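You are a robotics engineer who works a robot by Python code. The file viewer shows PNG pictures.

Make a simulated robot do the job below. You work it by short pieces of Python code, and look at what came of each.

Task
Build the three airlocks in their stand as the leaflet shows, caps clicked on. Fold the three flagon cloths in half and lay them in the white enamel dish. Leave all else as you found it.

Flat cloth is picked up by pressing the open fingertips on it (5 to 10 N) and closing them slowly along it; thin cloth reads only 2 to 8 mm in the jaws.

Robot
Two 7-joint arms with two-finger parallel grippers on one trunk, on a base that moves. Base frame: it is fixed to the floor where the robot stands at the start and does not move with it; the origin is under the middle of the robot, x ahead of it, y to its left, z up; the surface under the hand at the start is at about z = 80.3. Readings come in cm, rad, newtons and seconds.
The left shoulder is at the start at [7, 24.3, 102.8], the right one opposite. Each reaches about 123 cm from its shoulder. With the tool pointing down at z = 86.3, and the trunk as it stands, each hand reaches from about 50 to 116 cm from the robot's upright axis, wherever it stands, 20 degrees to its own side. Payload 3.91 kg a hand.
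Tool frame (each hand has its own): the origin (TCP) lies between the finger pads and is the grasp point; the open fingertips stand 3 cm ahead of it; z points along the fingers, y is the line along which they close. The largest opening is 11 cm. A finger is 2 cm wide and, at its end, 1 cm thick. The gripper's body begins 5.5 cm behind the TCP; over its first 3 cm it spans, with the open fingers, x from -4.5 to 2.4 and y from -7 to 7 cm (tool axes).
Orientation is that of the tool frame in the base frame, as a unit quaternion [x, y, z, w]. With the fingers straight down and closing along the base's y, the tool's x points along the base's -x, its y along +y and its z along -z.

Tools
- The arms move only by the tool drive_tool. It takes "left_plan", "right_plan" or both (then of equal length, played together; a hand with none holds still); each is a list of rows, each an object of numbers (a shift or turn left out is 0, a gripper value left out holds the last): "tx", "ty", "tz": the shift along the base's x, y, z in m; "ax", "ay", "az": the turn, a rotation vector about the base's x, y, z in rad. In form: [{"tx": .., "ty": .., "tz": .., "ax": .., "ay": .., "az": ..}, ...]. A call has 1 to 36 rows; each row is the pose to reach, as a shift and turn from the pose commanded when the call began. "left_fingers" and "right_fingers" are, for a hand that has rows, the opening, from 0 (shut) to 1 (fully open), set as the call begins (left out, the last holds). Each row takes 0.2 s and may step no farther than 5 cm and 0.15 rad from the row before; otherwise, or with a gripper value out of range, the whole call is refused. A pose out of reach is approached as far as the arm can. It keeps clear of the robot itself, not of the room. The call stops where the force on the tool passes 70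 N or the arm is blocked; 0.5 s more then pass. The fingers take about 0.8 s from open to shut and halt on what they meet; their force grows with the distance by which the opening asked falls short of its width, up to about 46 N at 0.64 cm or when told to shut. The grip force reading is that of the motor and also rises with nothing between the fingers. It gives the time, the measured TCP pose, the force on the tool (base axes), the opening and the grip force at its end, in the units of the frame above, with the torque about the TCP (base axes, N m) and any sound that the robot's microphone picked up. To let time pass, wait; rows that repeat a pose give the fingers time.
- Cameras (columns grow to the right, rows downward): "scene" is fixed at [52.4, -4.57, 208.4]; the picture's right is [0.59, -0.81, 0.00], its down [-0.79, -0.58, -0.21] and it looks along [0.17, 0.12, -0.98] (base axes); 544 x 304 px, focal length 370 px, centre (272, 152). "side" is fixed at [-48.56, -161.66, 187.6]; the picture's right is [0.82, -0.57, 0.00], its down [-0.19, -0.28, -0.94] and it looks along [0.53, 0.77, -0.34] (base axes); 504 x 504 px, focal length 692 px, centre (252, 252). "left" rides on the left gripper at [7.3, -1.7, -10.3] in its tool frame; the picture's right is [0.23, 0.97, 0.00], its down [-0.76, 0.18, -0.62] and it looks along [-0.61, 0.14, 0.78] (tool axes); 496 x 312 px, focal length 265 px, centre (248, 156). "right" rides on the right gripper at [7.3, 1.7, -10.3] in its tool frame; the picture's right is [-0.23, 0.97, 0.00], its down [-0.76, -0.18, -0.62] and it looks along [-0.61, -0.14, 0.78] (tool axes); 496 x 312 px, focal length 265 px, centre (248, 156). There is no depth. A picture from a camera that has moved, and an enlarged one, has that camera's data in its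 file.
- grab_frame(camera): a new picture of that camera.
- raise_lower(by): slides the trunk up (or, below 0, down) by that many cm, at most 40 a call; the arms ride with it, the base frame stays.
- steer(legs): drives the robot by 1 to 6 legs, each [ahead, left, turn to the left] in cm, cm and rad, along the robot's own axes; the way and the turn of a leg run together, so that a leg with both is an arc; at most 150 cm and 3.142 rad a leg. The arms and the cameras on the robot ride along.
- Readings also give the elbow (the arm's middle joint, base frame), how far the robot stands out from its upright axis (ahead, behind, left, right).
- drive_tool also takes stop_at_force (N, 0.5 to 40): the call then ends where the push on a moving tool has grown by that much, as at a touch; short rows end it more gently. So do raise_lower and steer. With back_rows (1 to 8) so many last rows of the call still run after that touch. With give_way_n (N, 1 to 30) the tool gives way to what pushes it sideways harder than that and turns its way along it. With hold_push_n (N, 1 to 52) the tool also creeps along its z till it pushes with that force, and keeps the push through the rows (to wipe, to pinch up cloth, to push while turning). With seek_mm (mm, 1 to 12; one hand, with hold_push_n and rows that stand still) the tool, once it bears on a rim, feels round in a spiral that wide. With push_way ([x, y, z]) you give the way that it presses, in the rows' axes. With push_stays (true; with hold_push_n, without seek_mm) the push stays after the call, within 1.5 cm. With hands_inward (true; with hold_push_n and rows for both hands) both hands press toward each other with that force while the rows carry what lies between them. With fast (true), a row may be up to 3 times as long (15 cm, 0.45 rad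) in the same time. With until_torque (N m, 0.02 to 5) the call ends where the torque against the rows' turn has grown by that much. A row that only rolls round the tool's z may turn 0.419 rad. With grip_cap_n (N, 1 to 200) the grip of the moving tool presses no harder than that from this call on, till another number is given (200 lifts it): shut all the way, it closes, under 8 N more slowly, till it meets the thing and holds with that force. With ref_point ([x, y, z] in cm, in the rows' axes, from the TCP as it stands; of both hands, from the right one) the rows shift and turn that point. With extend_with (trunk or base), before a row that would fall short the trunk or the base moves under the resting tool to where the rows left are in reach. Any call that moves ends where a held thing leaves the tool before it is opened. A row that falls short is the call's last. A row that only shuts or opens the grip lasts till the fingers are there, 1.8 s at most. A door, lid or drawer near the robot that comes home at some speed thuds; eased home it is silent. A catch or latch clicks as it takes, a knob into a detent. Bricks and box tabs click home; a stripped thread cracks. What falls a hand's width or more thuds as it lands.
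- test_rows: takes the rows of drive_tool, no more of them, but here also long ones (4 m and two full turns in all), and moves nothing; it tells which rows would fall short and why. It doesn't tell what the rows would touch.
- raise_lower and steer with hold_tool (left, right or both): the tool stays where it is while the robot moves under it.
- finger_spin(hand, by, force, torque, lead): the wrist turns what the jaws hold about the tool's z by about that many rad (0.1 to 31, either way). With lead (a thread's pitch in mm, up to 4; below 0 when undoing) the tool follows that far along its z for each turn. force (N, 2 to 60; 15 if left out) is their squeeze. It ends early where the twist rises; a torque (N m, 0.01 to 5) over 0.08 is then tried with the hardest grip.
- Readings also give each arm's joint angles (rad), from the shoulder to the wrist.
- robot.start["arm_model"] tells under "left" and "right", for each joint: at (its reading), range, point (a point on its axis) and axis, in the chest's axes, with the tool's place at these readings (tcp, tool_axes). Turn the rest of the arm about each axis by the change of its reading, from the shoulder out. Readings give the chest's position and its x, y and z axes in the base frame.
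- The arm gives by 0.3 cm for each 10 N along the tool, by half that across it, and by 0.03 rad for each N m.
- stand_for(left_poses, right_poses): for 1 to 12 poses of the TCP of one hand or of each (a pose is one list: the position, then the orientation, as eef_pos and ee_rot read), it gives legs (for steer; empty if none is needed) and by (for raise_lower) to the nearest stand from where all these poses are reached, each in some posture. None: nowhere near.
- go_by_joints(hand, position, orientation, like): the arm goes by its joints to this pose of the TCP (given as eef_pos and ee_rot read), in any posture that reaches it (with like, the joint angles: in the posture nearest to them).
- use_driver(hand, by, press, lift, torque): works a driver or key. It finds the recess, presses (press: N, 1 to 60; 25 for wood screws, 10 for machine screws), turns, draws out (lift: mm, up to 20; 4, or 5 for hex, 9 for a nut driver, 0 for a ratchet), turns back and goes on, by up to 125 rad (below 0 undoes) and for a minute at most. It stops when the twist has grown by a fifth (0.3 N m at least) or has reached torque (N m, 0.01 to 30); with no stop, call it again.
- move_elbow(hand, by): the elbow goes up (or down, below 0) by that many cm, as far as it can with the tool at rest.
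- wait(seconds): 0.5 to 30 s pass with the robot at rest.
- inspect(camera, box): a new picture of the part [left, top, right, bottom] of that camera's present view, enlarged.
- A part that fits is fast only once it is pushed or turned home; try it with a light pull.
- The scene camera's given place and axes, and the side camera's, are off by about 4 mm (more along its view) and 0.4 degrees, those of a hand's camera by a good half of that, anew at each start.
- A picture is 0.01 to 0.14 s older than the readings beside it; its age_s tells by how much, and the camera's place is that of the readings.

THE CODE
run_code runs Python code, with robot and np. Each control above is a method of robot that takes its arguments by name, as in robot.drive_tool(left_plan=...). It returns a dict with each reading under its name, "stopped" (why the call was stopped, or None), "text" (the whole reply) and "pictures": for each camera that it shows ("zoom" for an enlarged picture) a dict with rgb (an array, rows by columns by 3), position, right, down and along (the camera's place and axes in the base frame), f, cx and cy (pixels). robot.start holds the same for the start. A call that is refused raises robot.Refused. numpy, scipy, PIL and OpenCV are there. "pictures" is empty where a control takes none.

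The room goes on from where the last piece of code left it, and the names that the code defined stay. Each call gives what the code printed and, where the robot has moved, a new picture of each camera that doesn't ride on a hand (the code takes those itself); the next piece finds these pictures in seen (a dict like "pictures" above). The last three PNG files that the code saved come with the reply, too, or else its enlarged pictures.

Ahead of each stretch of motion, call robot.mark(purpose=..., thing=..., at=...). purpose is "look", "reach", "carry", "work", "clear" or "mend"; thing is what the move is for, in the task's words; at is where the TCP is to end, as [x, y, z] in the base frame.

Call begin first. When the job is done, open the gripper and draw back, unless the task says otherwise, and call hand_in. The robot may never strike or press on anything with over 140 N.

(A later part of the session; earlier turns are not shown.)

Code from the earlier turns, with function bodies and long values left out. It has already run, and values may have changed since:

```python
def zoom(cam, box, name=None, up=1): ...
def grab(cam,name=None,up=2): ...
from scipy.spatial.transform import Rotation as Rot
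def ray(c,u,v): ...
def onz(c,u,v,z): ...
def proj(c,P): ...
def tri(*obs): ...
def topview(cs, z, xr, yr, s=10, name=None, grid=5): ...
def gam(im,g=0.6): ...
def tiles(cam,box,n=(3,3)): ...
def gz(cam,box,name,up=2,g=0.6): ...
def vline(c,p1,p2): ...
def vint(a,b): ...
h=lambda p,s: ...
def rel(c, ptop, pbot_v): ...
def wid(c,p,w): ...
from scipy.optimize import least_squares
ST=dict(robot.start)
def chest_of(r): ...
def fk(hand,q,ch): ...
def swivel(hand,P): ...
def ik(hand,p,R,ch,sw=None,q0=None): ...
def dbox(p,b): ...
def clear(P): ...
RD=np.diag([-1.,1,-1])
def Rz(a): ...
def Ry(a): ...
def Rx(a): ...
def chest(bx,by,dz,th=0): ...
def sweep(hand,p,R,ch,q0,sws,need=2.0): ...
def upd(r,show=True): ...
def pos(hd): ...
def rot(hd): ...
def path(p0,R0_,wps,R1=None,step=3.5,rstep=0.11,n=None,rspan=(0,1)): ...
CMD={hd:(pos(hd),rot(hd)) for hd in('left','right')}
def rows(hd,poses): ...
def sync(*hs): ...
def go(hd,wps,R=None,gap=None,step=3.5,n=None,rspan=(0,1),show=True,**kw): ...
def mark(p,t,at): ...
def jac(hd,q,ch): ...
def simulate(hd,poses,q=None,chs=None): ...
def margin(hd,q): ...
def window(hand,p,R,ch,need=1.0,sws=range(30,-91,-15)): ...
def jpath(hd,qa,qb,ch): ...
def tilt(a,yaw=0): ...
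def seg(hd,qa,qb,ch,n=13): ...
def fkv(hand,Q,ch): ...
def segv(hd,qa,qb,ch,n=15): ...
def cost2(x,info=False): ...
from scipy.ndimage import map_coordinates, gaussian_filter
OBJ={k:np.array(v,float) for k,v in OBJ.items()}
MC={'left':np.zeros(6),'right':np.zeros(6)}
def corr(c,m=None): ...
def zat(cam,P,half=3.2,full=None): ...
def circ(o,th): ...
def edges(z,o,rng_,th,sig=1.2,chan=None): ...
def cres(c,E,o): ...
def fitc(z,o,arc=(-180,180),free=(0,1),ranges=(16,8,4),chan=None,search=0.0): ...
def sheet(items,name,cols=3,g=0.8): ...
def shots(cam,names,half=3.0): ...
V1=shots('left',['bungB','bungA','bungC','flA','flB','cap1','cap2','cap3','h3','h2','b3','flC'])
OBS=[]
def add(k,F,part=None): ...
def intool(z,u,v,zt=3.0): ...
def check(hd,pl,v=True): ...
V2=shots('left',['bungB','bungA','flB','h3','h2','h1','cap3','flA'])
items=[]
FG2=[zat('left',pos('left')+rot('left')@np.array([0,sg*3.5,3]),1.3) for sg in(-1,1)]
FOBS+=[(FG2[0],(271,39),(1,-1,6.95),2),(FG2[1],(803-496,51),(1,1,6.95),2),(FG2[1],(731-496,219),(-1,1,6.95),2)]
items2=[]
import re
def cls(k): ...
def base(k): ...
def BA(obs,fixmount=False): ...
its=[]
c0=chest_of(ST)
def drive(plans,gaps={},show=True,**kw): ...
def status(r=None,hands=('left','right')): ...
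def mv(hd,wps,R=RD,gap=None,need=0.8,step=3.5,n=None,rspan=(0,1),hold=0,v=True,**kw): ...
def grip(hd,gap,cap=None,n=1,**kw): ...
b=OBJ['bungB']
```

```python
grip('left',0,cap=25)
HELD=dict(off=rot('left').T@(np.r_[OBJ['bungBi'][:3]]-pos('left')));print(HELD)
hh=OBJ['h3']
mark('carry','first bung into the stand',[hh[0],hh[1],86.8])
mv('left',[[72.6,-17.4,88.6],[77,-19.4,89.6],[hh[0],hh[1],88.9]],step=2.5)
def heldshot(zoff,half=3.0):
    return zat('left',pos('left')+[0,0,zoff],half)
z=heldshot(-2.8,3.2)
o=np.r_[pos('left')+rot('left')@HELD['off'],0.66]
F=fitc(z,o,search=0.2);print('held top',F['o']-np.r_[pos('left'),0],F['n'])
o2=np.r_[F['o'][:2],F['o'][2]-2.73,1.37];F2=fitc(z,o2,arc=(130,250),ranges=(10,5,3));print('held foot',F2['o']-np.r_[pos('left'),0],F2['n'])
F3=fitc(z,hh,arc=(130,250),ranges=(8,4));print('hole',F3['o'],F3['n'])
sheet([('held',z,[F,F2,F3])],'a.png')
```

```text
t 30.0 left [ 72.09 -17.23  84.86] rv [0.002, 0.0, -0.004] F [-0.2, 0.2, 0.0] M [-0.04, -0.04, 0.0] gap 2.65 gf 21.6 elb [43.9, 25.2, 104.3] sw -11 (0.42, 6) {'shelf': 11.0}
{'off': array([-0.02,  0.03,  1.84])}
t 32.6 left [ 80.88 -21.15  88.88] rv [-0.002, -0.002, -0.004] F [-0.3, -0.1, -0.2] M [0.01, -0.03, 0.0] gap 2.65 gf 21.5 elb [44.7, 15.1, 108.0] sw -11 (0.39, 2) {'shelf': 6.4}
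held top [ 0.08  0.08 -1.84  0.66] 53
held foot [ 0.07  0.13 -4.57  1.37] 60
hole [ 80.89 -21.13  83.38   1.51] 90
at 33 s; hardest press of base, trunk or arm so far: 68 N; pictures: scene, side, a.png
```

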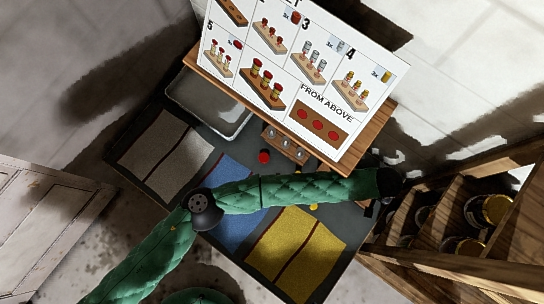

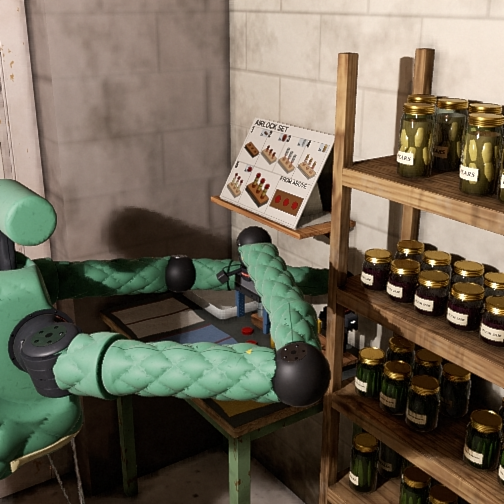

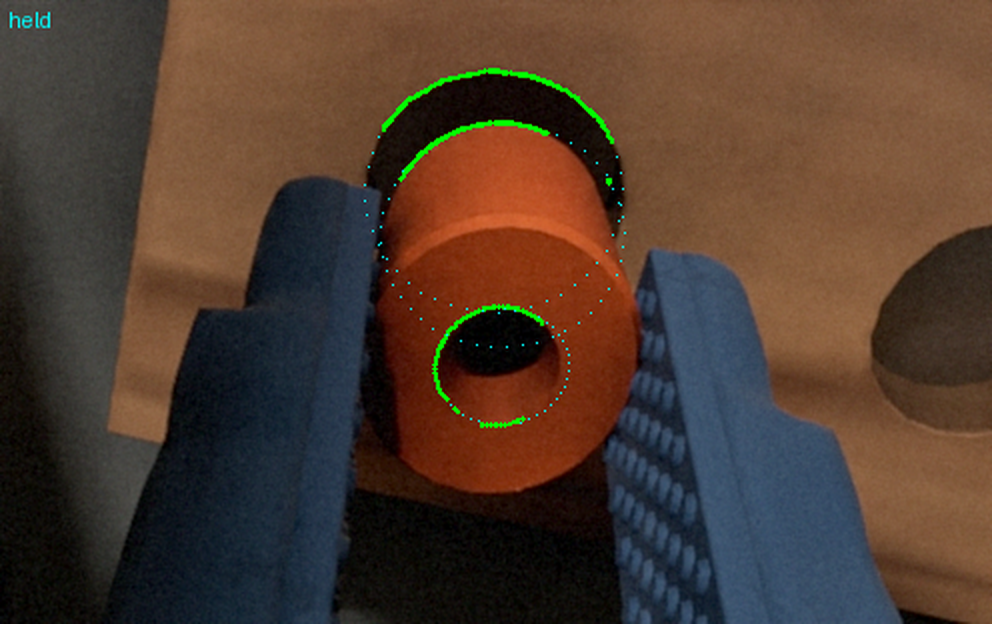

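```python
mv('left',[[hh[0]-0.02,hh[1],86.3]],step=0.6,stop_at_force=10)
z=heldshot(-2.5,3.2);sheet([('in',z,[hh])],'a.png')
```

```text
t 34.1 left [ 80.85 -21.07  86.81] rv [0.0, -0.004, 0.006] F [2.4, -0.8, 8.9] M [0.04, -0.06, -0.01] gap 2.65 gf 21.4 elb [44.6, 14.9, 107.2] sw -10 (0.39, 2) {'rack': 7.6}
at 34 s; hardest press of base, trunk or arm so far: 68 N; pictures: scene, side, a.png
```

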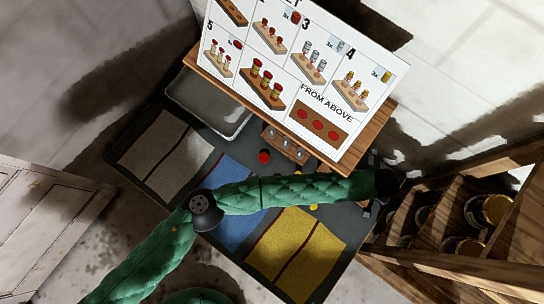

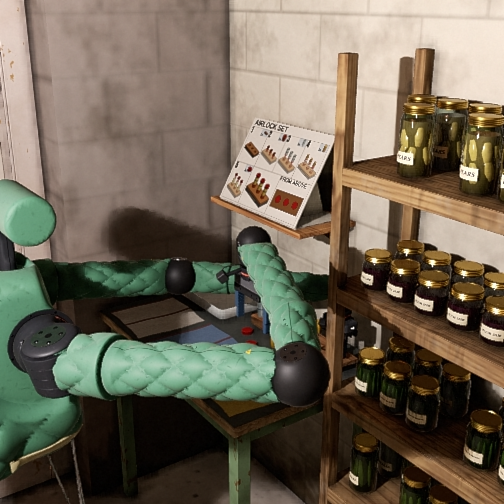

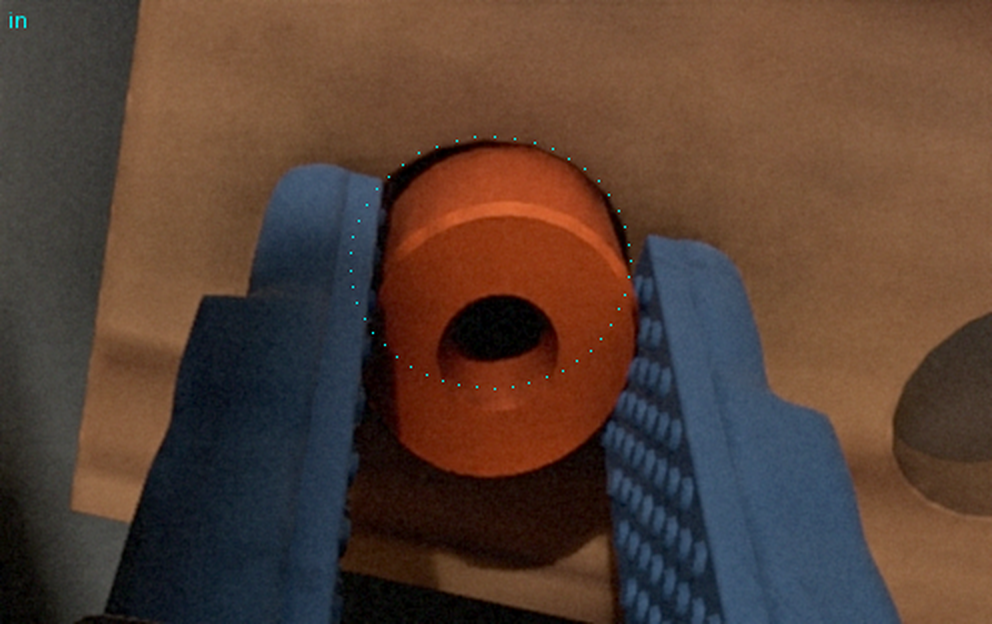

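```python
mark('work','press first bung home',pos('left'))
p=pos('left')
r=drive({'left':[(p+[0,0,-0.4],rot('left')),(p+[0,0,-0.8],rot('left')),(p+[0,0,-1.1],rot('left'))]},stop_at_force=25)
z=heldshot(-2.5,3.2);sheet([('in',z,[hh])],'a.png')
```

```text
t 35.1 left [ 80.87 -21.08  86.62] rv [-0.002, -0.004, 0.004] F [-1.0, 1.7, 28.4] M [0.04, 0.01, -0.05] gap 2.65 gf 21.8 elb [44.5, 14.6, 107.0] sw -11 (0.38, 2) {'rack': 7.7}
at 35 s; hardest press of base, trunk or arm so far: 68 N; pictures: scene, side, a.png
```

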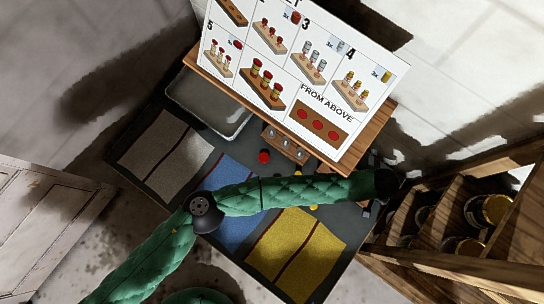

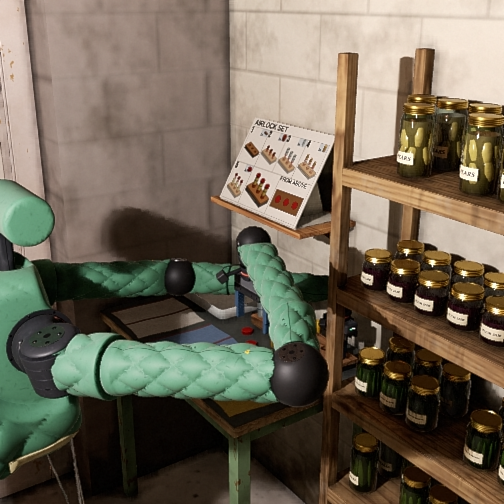

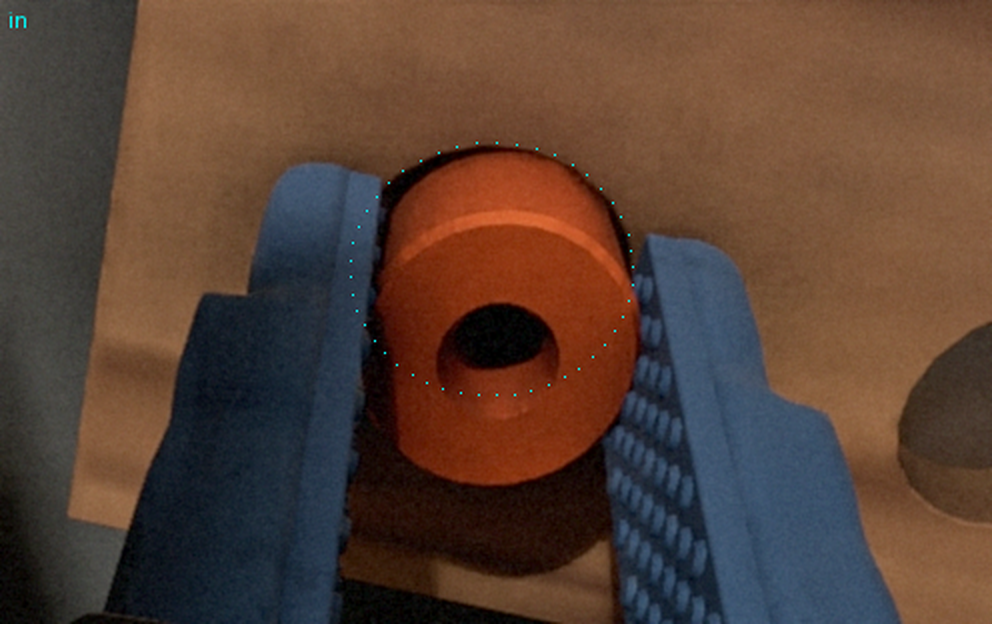

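```python
mark('clear','first bung',pos('left')+[0,0,2.5])
p=pos('left');drive({'left':[(p+[0,0,1.45],rot('left'))]})
grip('left',4.8)
b=OBJ['bungA'];p=pos('left')
mark('reach','second bung',[b[0],b[1],84.9])
mv('left',[[p[0],p[1],89.0],[77.5,-15,90.5],[b[0],b[1]-0.1,88.6]],step=3)
V3=shots('left',['bungA','h2','h1','flA','b3']);its=[]
for k,z in V3.items():
    F=fitc(z,OBJ[k],search=0.2);print(k,F['o']-OBJ[k],F['n']);fs=[F]
    if k=='bungA': F=fitc(z,OBJ['bungAi'],search=0.2);print(F['o']-OBJ['bungAi'],F['n']);fs.append(F)
    its.append((k,z,fs))
sheet(its,'a.png');grab('left','b.png');
```

```text
t 35.9 left [ 80.84 -21.1   86.63] rv [0.0, 0.0, 0.006] F [-0.3, -0.2, -0.1] M [0.03, -0.03, 0.0] gap 2.63 gf 21.8 elb [44.6, 15.0, 107.01] sw -11 (0.39, 2) {'rack': 7.6}
t 36.5 left [ 80.83 -21.08  86.67] rv [0.002, 0.0, 0.006] F [-0.4, -0.2, 0.3] M [0.03, -0.06, 0.0] gap 4.82 gf 0.0 elb [44.6, 15.0, 107.01] sw -11 (0.39, 2) {'rack': 7.6}
t 38.6 left [72.98 -6.89 88.59] rv [-0.006, 0.0, -0.004] F [-0.1, 0.3, 0.3] M [-0.03, -0.01, 0.01] gap 4.82 gf 0.0 elb [42.6, 33.9, 106.1] sw -10 (0.39, 6) {'shelf': 6.8}
bungA [ 0.1  -0.02  0.    0.  ] 72
[ 0.1  -0.01  0.    0.  ] 81
h2 [ 0.11 -0.01  0.    0.  ] 38
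h1 [0.09 0.03 0.   0.  ] 41
flA [ 0.11 -0.    0.    0.  ] 65
b3 [ 0.04 -0.19  0.    0.  ] 18
at 39 s; hardest press of base, trunk or arm so far: 68 N; pictures: scene, side, a.png, b.png
```

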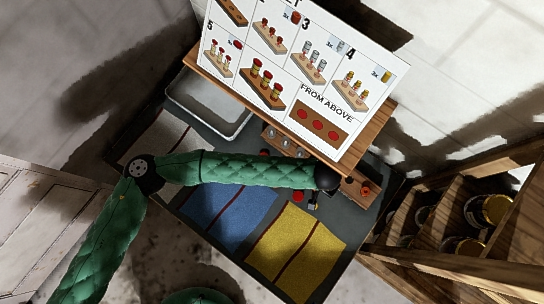

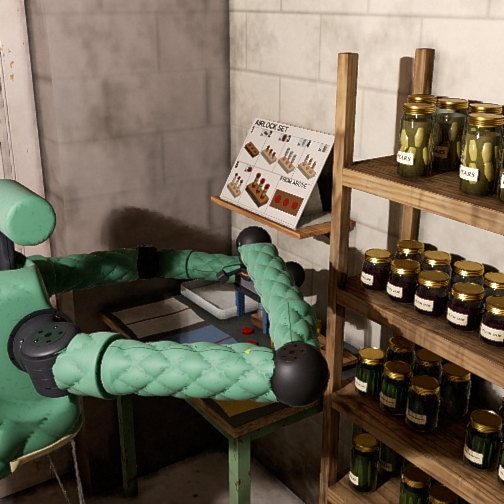

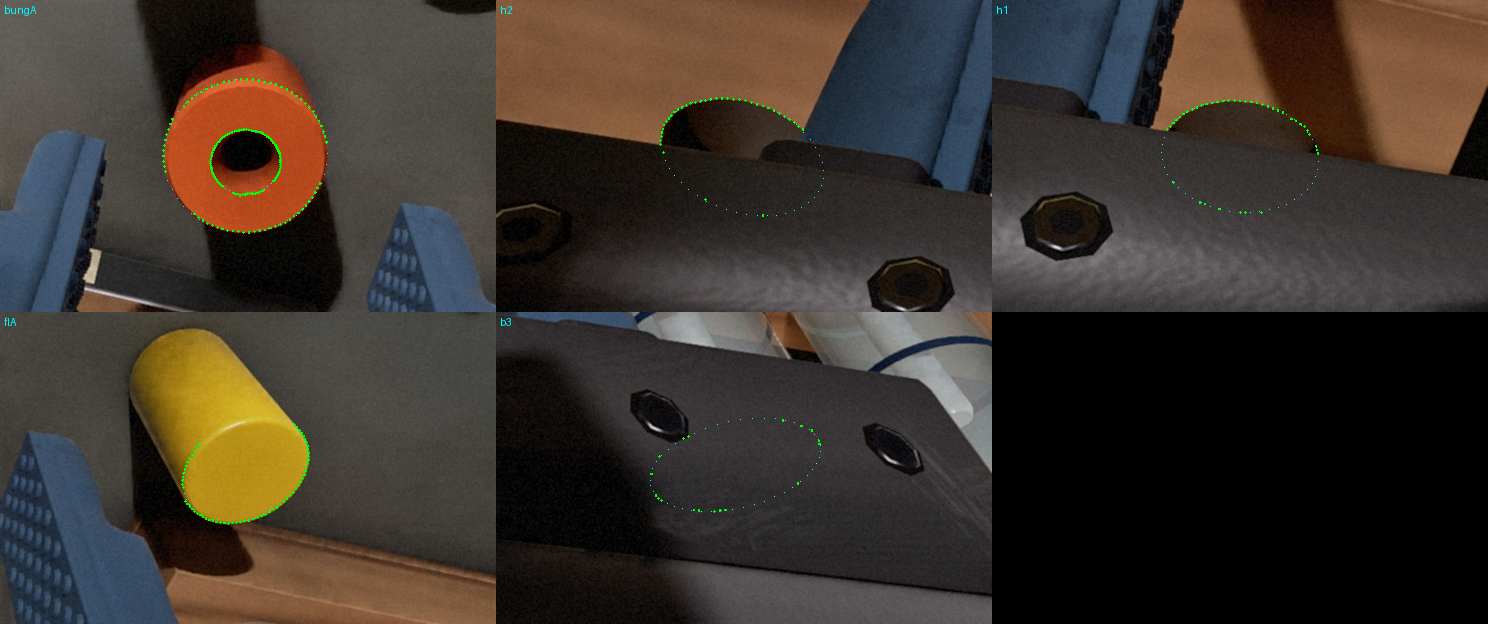

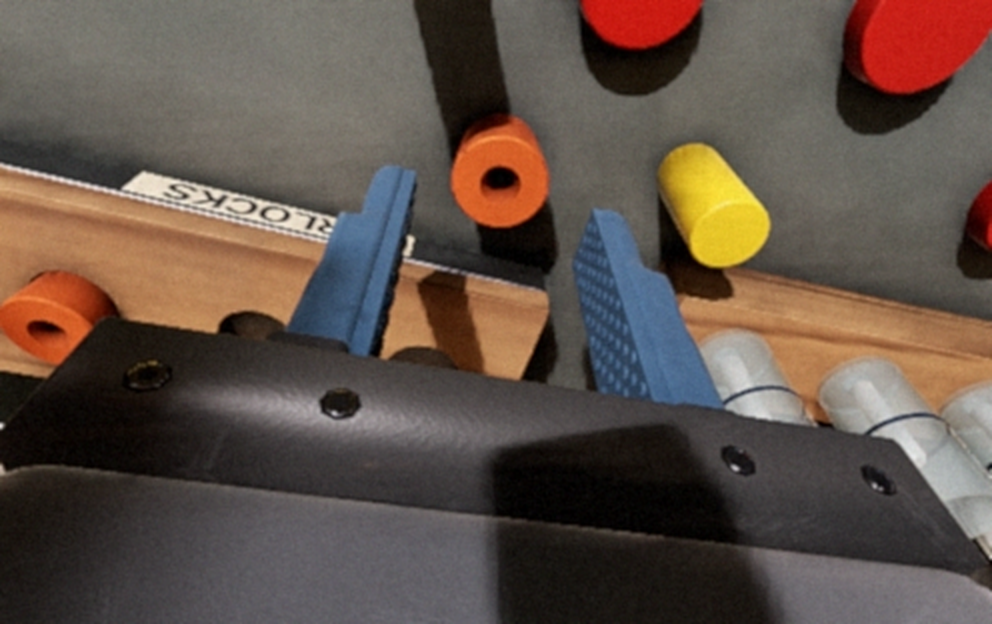

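```python
def pick_bung(b):
    mv('left',[[b[0],b[1],84.85]],step=2.0)
    grip('left',0,cap=14)
    HELD['off']=np.r_[b[0]-pos('left')[0],0,83.02-pos('left')[2]];print(HELD)
def over_hole(hh):
    z=heldshot(-2.8,3.2)
    F3=fitc(z,hh,arc=(130,250),ranges=(10,4));print('hole',F3['o']-hh,F3['n'])
    o=np.r_[pos('left')+HELD['off'],0.64]
    F=fitc(z,o,free=(0,1,3),search=0.15);print('held top',F['o']-np.r_[pos('left'),0],F['n'])
    o2=np.r_[F['o'][:2],F['o'][2]-2.73,1.37];F2=fitc(z,o2,arc=(160,220),ranges=(10,5,3));print('held foot',F2['o']-np.r_[pos('left'),0],F2['n'])
    sheet([('held',z,[F,F2,F3])],'a.png');return F3['o']
pick_bung(OBJ['bungA']+[0.1,-0.01,0,0])
hh=OBJ['h2'];p=pos('left')
mark('carry','second bung into the stand',[hh[0],hh[1],86.8])
mv('left',[[p[0]+0.4,p[1]-0.3,88.6],[77.5,-11,89.6],[hh[0],hh[1],88.9]],step=2.5)
hm=over_hole(hh)
```

```text
t 39.6 left [73.05 -6.87 84.87] rv [0.002, 0.0, 0.004] F [-0.3, 0.0, 0.2] M [-0.01, -0.03, 0.01] gap 4.82 gf 0.0 elb [42.3, 33.6, 104.2] sw -10 (0.41, 6) {'shelf': 10.6}
t 41.5 left [73.06 -6.84 84.91] rv [0.004, 0.004, 0.002] F [-0.7, 0.0, 0.3] M [0.0, -0.09, 0.0] gap 2.86 gf 10.9 elb [42.3, 33.6, 104.2] sw -10 (0.41, 6) {'shelf': 10.6}
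{'off': array([ 0.02,  0.  , -1.89])}
t 43.6 left [ 81.24 -14.69  88.87] rv [0.002, -0.002, 0.002] F [-0.3, 0.2, -0.2] M [-0.02, -0.03, 0.0] gap 2.77 gf 11.6 elb [44.8, 21.2, 108.0] sw -10 (0.41, 6) {'shelf': 6.3}
hole [0.06 0.01 0.   0.  ] 90
held top [ 0.04  0.04 -1.89  0.65] 84
held foot [ 0.04  0.06 -4.62  1.37] 90
at 44 s; hardest press of base, trunk or arm so far: 68 N; pictures: scene, side, a.png
```

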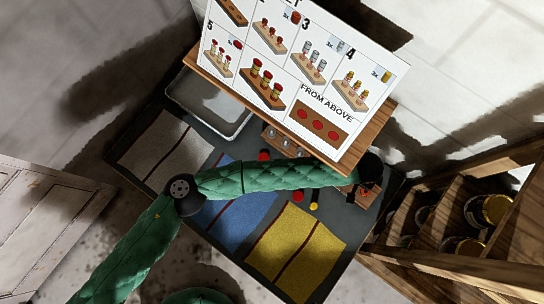

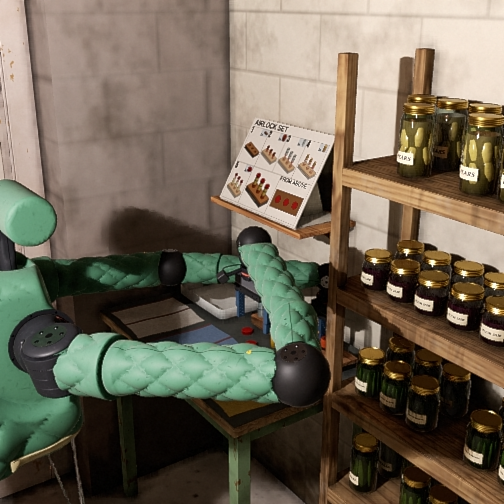

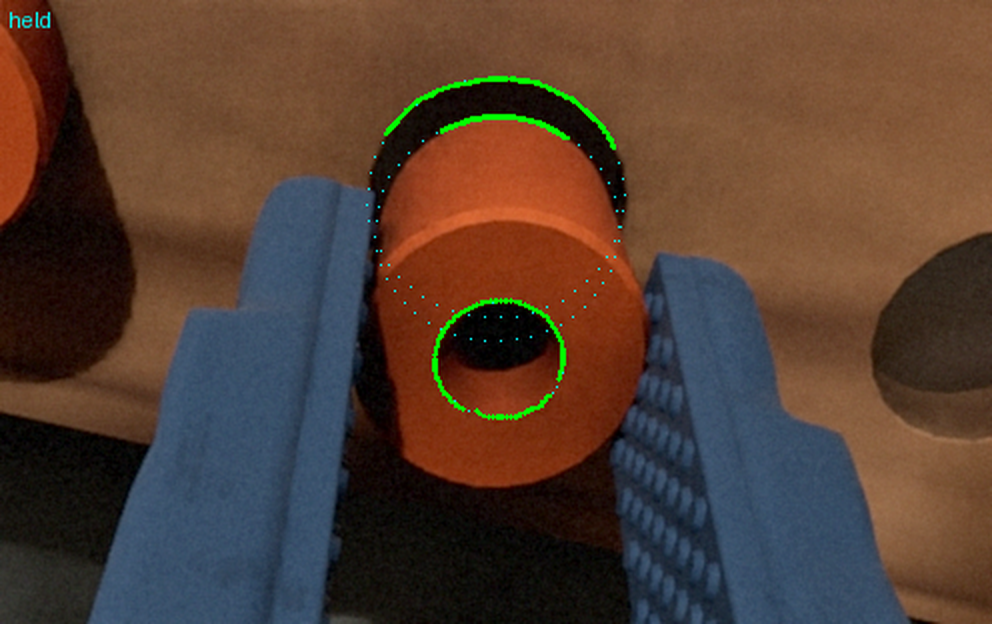

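```python
_clear=clear
def clear(P):
    c=_clear(P);t=np.linspace(0.5,1,12)[:,None];pts=P[3]+(P[5]-P[3])*t
    dn=-((pts[:,0]-82.1)*0.61+(pts[:,2]-119.85)*0.79)
    dy=np.minimum(np.maximum(np.maximum(-10-pts[:,1],pts[:,1]+2),0),np.maximum(np.maximum(28-pts[:,1],pts[:,1]-37),0))
    c['bracket']=round(float((np.hypot(np.maximum(dn,0),dy)-4.45).min()),1);return c
mv('left',[[hm[0]-0.04,hm[1]-0.04,86.5]],step=0.7,stop_at_force=10)
assert pos('left')[2]<87.05
mark('clear','second bung',pos('left')+[0,0,2.5])
grip('left',4.8)
b=OBJ['bungC'];p=pos('left')
mark('reach','third bung',[b[0],b[1],84.9])
mv('left',[[p[0],p[1],88.9],[83.2,-7,89.5],[b[0],b[1],88.4]],step=3)
V4=shots('left',['bungC','flC','b3']);its=[]
for k,z in V4.items():
    F=fitc(z,OBJ[k] if k!='flC' else np.r_[OBJ[k][:2],84.76,1.17],search=0.25 if k!='flC' else 0.9);print(k,F['o'],F['n']);fs=[F]
    if k=='bungC': F=fitc(z,OBJ['bungCi'],search=0.25);print(F['o'],F['n']);fs.append(F);bC=F['o']
    its.append((k,z,fs))
sheet(its,'a.png');grab('left','b.png');
```

```text
t 45.0 left [ 81.3  -14.6   86.87] rv [0.002, -0.006, 0.002] F [1.6, 0.9, 6.4] M [0.02, -0.09, 0.0] gap 2.77 gf 11.9 elb [44.7, 21.0, 106.8] sw -10 (0.43, 6) {'bracket': 7.8}
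t 46.6 left [ 81.26 -14.57  86.9 ] rv [0.004, -0.002, 0.002] F [-0.5, -0.1, 0.1] M [0.01, -0.07, 0.0] gap 4.79 gf 0.0 elb [44.7, 21.1, 106.8] sw -10 (0.43, 6) {'bracket': 7.7}
t 48.9 left [84.67  3.13 87.99] rv [-0.002, 0.006, 0.0] F [-0.3, 0.0, 0.0] M [0.0, -0.03, 0.0] gap 4.79 gf 0.0 elb [43.1, 32.8, 107.5] sw -9 (0.42, 6) {'bracket': 5.4}
bungC [84.81  3.18 82.91  1.57] 74
[84.82  3.18 83.02  0.66] 75
flC [89.35 -0.65 84.76  1.17] 15
b3 [78.42  3.86 89.23  1.55] 27
at 49 s; hardest press of base, trunk or arm so far: 68 N; pictures: scene, side, a.png, b.png
```

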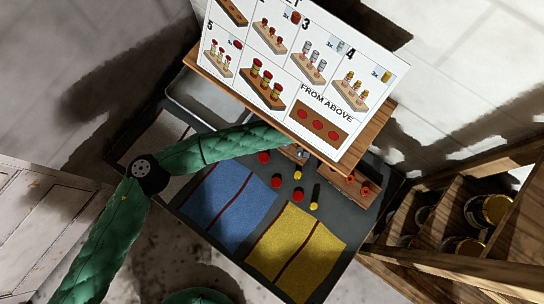

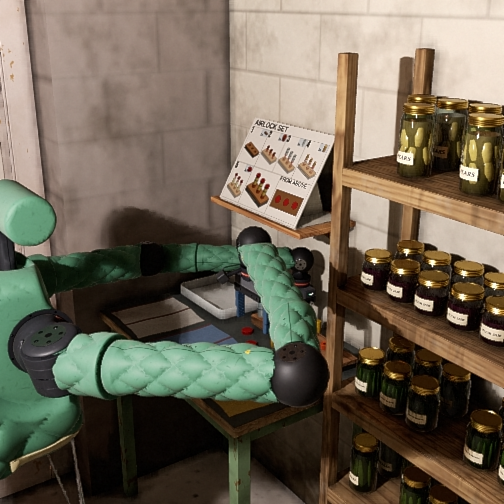

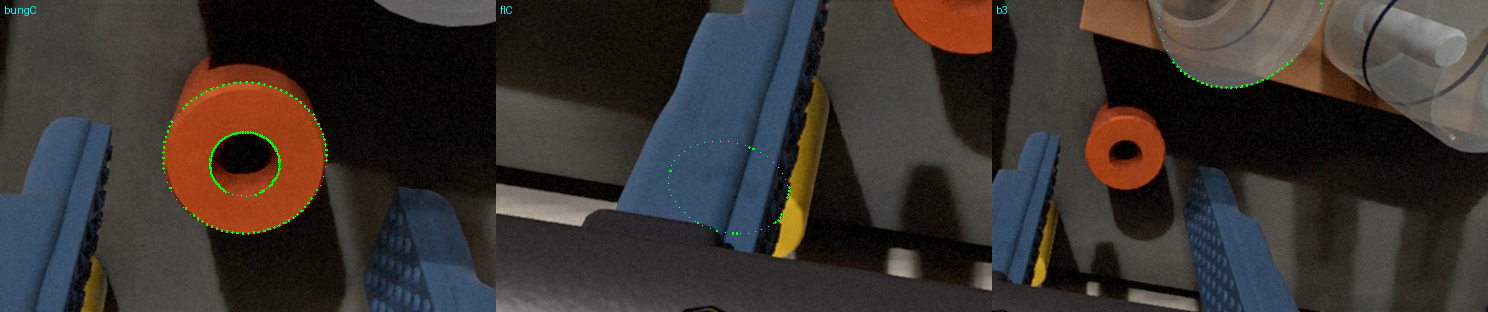

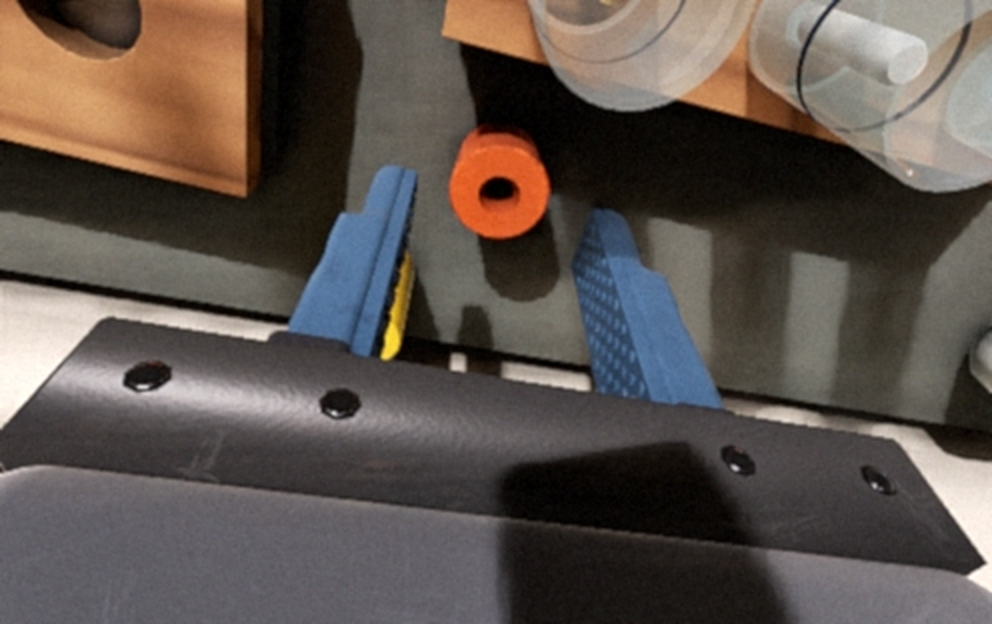

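```python
pick_bung(bC)
hh=OBJ['h1'];p=pos('left')
mark('carry','third bung into the stand',[hh[0],hh[1],86.8])
mv('left',[[p[0]-0.1,p[1]-0.4,88.4],[83.5,-2.8,89.2],[hh[0]+0.03,hh[1],88.9]],step=2.5)
hm=over_hole(hh)
z=zat('left',np.array([89.8,0,82.5]),4);sheet([('flC',z,[])],'b.png')
```

```text
t 49.7 left [84.79  3.19 84.83] rv [-0.002, -0.004, 0.0] F [-0.4, -0.3, -0.2] M [0.03, -0.04, 0.01] gap 4.79 gf 0.2 elb [42.9, 32.6, 105.8] sw -9 (0.45, 6) {'wallB': 6.3}
t 51.6 left [84.85  3.16 84.88] rv [0.0, -0.002, 0.0] F [0.4, 0.1, 1.8] M [0.04, -0.06, 0.0] gap 2.86 gf 11.9 elb [42.9, 32.4, 105.8] sw -10 (0.45, 6) {'wallB': 6.2}
{'off': array([-0.03,  0.  , -1.86])}
t 53.7 left [81.61 -8.17 88.86] rv [0.0, -0.002, 0.0] F [-0.3, -0.2, -0.1] M [0.03, -0.04, 0.0] gap 2.84 gf 11.3 elb [44.3, 26.7, 107.5] sw -10 (0.4, 6) {'bracket': 5.2}
hole [0.09 0.03 0.   0.  ] 90
held top [-0.06  0.03 -1.86  0.64] 66
held foot [-0.06  0.06 -4.59  1.37] 90
at 54 s; hardest press of base, trunk or arm so far: 68 N; pictures: scene, side, a.png, b.png
```

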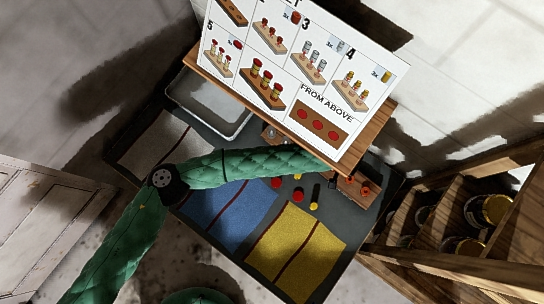

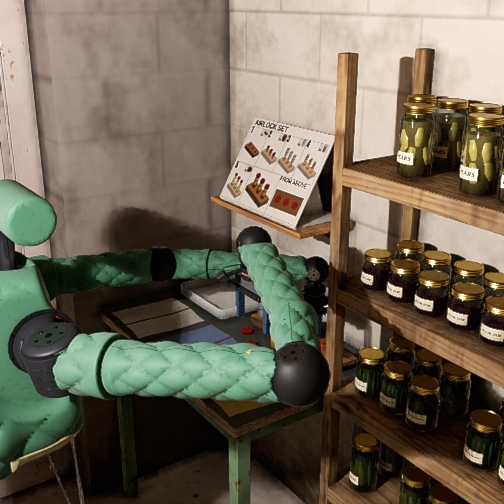

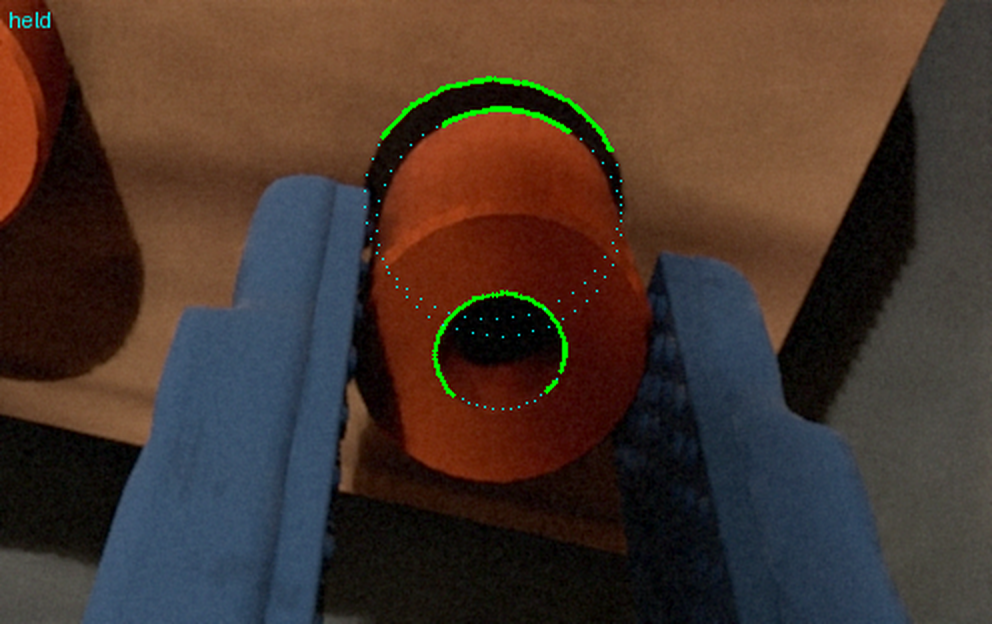

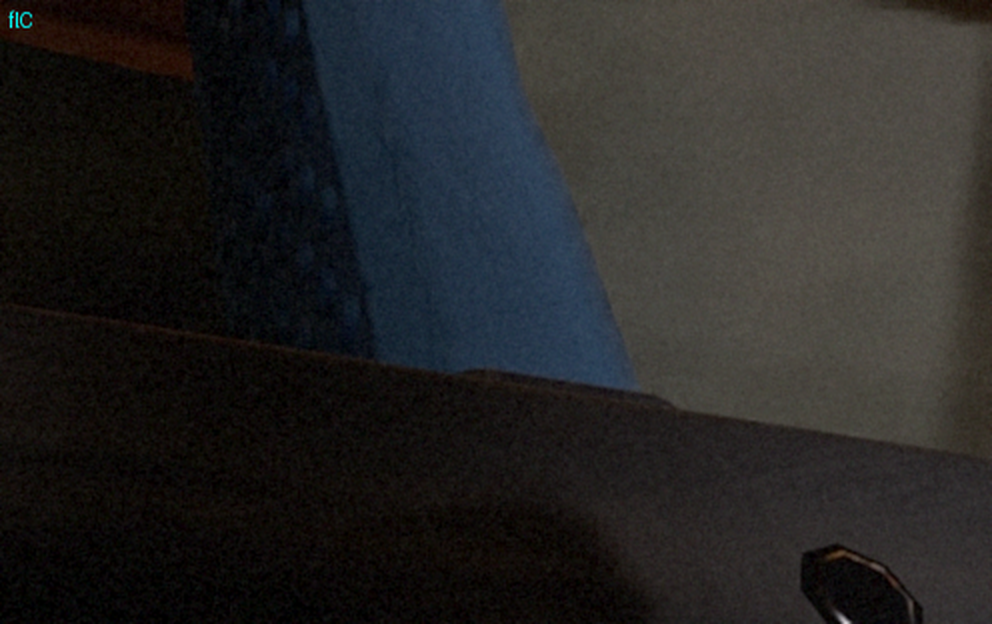

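```python
mv('left',[[hm[0]+0.05,hm[1]-0.04,86.45]],step=0.7,stop_at_force=10)
assert pos('left')[2]<87.05
mark('clear','third bung',pos('left')+[0,0,2.5])
grip('left',4.7)
z=zat('left',np.r_[OBJ['h1'][:2],85.0],3);F=fitc(z,np.r_[OBJ['h1'][:2],85.0,0.66],search=0.3);print('bung in h1',F['o'],F['n']);its=[('S1',z,[F])]
b=OBJ['b3'];p=pos('left')
mark('reach','first airlock body',[b[0],b[1],88.5])
mv('left',[[p[0]-0.1,p[1],89.5],[79.5,-4,93.3],[b[0]-0.5,b[1],93.4]],step=3)
OBJ['b2']=np.array([78.6,10.1,89.23,1.55]);OBJ['b1']=np.array([78.7,16.3,89.23,1.55])
V5=shots('left',['b3','b2','flC'],3.6)
for k,z in V5.items():
    F=fitc(z,OBJ[k] if k!='flC' else np.r_[89.8,0,84.76,1.17],search=0.3 if k!='flC' else 0.9);print(k,F['o'],F['n']);its.append((k,z,[F]))
sheet(its,'a.png',2);grab('left','b.png');
```

```text
t 55.1 left [81.72 -8.13 86.86] rv [0.0, -0.002, 0.0] F [-1.7, 0.6, 8.5] M [0.02, 0.0, -0.01] gap 2.84 gf 11.3 elb [44.2, 26.4, 106.4] sw -11 (0.42, 6) {'bracket': 6.6}
t 56.7 left [81.71 -8.11 86.9 ] rv [0.0, 0.0, 0.0] F [-0.5, 0.1, -0.3] M [-0.01, -0.06, 0.0] gap 4.64 gf 0.0 elb [44.2, 26.5, 106.4] sw -11 (0.42, 6) {'bracket': 6.6}
bung in h1 [81.75 -8.11 85.    0.66] 78
t 58.7 left [78.11  3.82 92.97] rv [0.002, 0.0, 0.0] F [-0.1, 0.0, 0.0] M [-0.01, -0.02, 0.0] gap 4.64 gf 0.0 elb [41.3, 38.8, 108.3] sw -11 (0.34, 6) {'shelf': 2.4}
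b3 [78.53  3.89 89.23  1.55] 45
b2 [78.55 10.09 89.23  1.55] 41
flC [88.87 -0.09 84.76  1.17] 26
at 59 s; hardest press of base, trunk or arm so far: 68 N; pictures: scene, side, a.png, b.png
```

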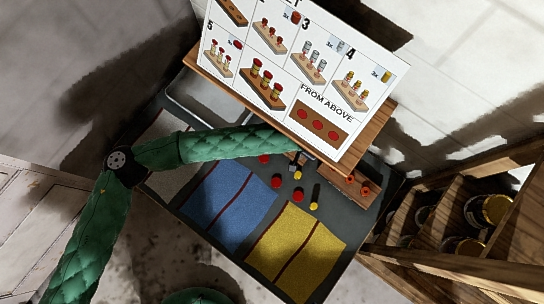

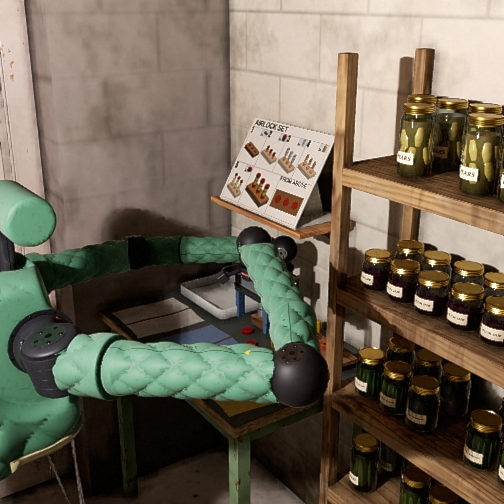

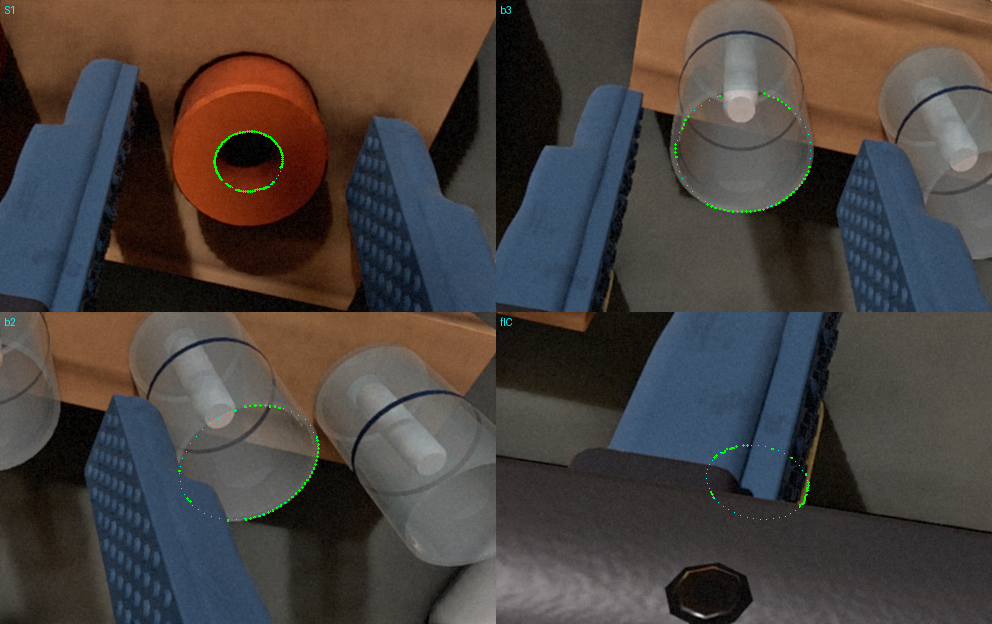

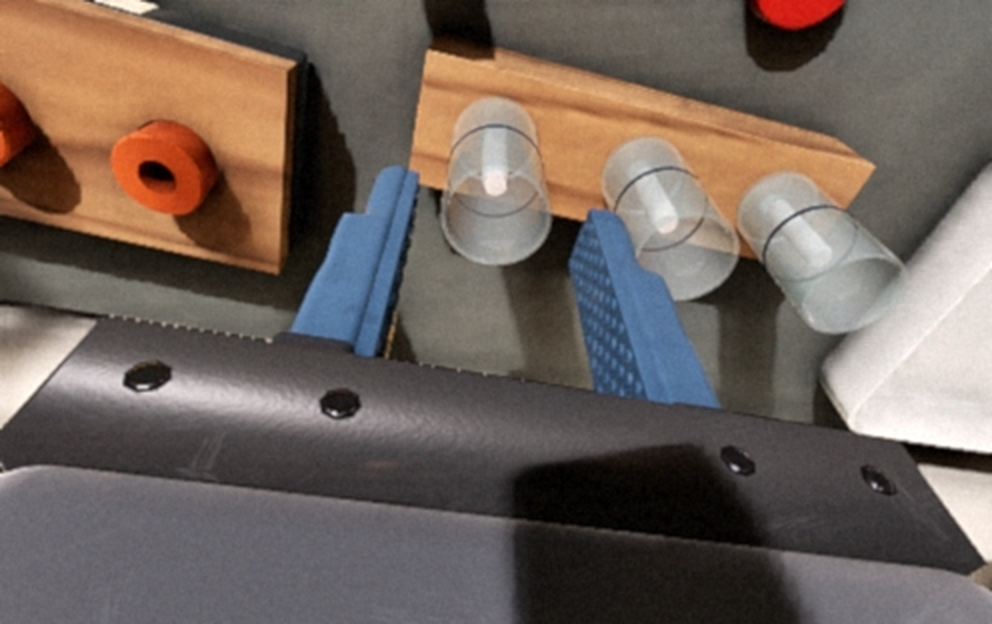

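```python
def ringpts(z,o,rg,arc=(110,250)):
    c=corr(z);th=np.radians(np.linspace(*arc,70));uv=proj(c,circ(o,th));t=proj(c,circ(o,th+1e-3))-uv;t/=np.linalg.norm(t,axis=1)[:,None];n=np.stack([t[:,1],-t[:,0]],1)
    s=np.arange(-rg,rg+.01,.25);im=z['rgb'].astype(float);I=im[...,0]*.7+im[...,1]*.3
    I=gaussian_filter(I,1.3)-gaussian_filter(I,5)
    Q=uv[:,None]+n[:,None]*s[None,:,None];pr=map_coordinates(I,[Q[...,1]-.5,Q[...,0]-.5],order=1,mode='nearest');j=pr.argmin(1)
    ok=(j>0)&(j<len(s)-1)&(pr.min(1)<-3);return (uv+n*s[j][:,None])[ok]
def fitring(z,o,free=(0,1),arc=(110,250),ranges=(16,7,4)):
    o=np.array(o,float);free=list(free);c=corr(z)
    for rg in ranges:
        E=ringpts(z,o,rg,arc)
        def f(x):
            oo=o.copy();oo[free]=x;return cres(c,E,oo)
        o[free]=least_squares(f,o[free],loss='cauchy',f_scale=0.015).x
    k=abs(cres(c,E,o))<0.03;return dict(o=o,E=E[k],z=z,n=int(k.sum()))
its=[];ob=[]
for z in(V1['b3'],V5['b3']):
    F=fitring(z,[78.53,3.89,86.3,1.57],free=(1,2),ranges=(25,7,4));print('ring',F['o'],F['n']);ob.append(F)
    Ft=fitc(z,[78.53,3.89,89.23,1.58],arc=(-100,100),free=(1,2),ranges=(6,3));print('top',Ft['o'],Ft['n'])
    its.append(('b3',z,[F,Ft]))
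def joint(Fs,o):
    return least_squares(lambda x:np.concatenate([cres(corr(F['z']),F['E'],x) for F in Fs]),o,loss='cauchy',f_scale=0.02).x
print('ring both',joint(ob,ob[0]['o']));print('top both',joint([i[2][1] for i in its],its[0][2][1]['o']))
Fb=fitc(V5['b3'],[78.53,3.89,83.4,1.57],arc=(130,230),free=(1,2),ranges=(10,4));print('foot',Fb['o'],Fb['n']);its[1][2].append(Fb)
sheet(its,'a.png')
```

```text
ring [78.53  3.94 85.87  1.57] 61
top [78.53  3.89 89.19  1.58] 64
ring [78.53  3.88 85.48  1.57] 45
top [78.53  3.84 89.22  1.58] 55
ring both [78.34  3.84 86.19  1.61]
top both [78.5   3.88 89.2   1.6 ]
foot [78.53  4.12 83.45  1.57] 28
at 59 s; hardest press of base, trunk or arm so far: 68 N; pictures: a.png
```

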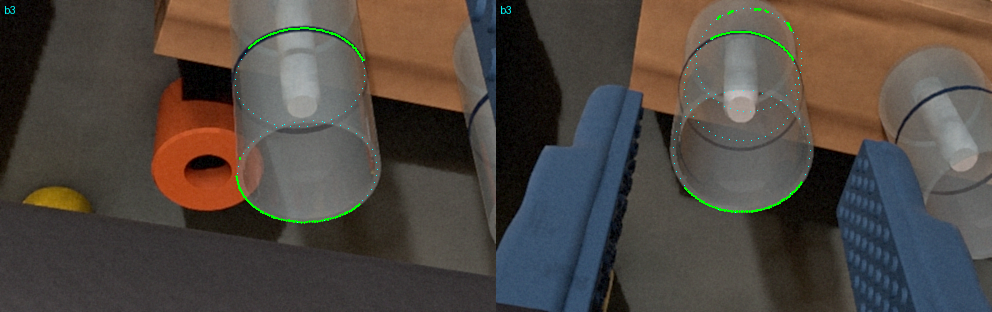

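```python
z5=zat('left',np.array([78.4,3.9,86.3]),3.6);z5b=zat('left',np.array([78.5,10.1,86.3]),3.8);z5c=zat('left',np.array([78.5,16.3,86.3]),3.8)
ob=[];its=[]
for z in(V1['b3'],z5):
    F=fitring(z,[78.36,3.86,86.1,1.6],free=(0,1,3),arc=(0,360),ranges=(8,5,4));print('ring',F['o'],F['n']);ob.append(F);its.append(('b3',z,[F]))
ring=joint(ob,ob[0]['o']);print('ring both',ring)
Fb=fitc(z5,[78.2,3.86,83.45,1.6],arc=(120,240),free=(0,1),ranges=(10,4));print('foot',Fb['o'],Fb['n'])
Ft=fitc(z5,[78.5,3.88,89.2,1.6],arc=(-110,110),free=(0,1),ranges=(6,3));print('top',Ft['o'],Ft['n'])
sheet([('b3',z5,[ob[1],Fb,Ft])],'a.png');sheet([its[0]],'b.png')
sheet([('b2',z5b,[]),('b1',z5c,[])],'c.png')
```

```text
ring [78.42  3.87 86.1   1.62] 57
ring [78.4   3.81 86.1   1.64] 66
ring both [78.36  3.81 86.18  1.63]
foot [78.23  3.76 83.45  1.6 ] 71
top [78.51  3.85 89.2   1.6 ] 58
at 59 s; hardest press of base, trunk or arm so far: 68 N; pictures: a.png, b.png, c.png
```

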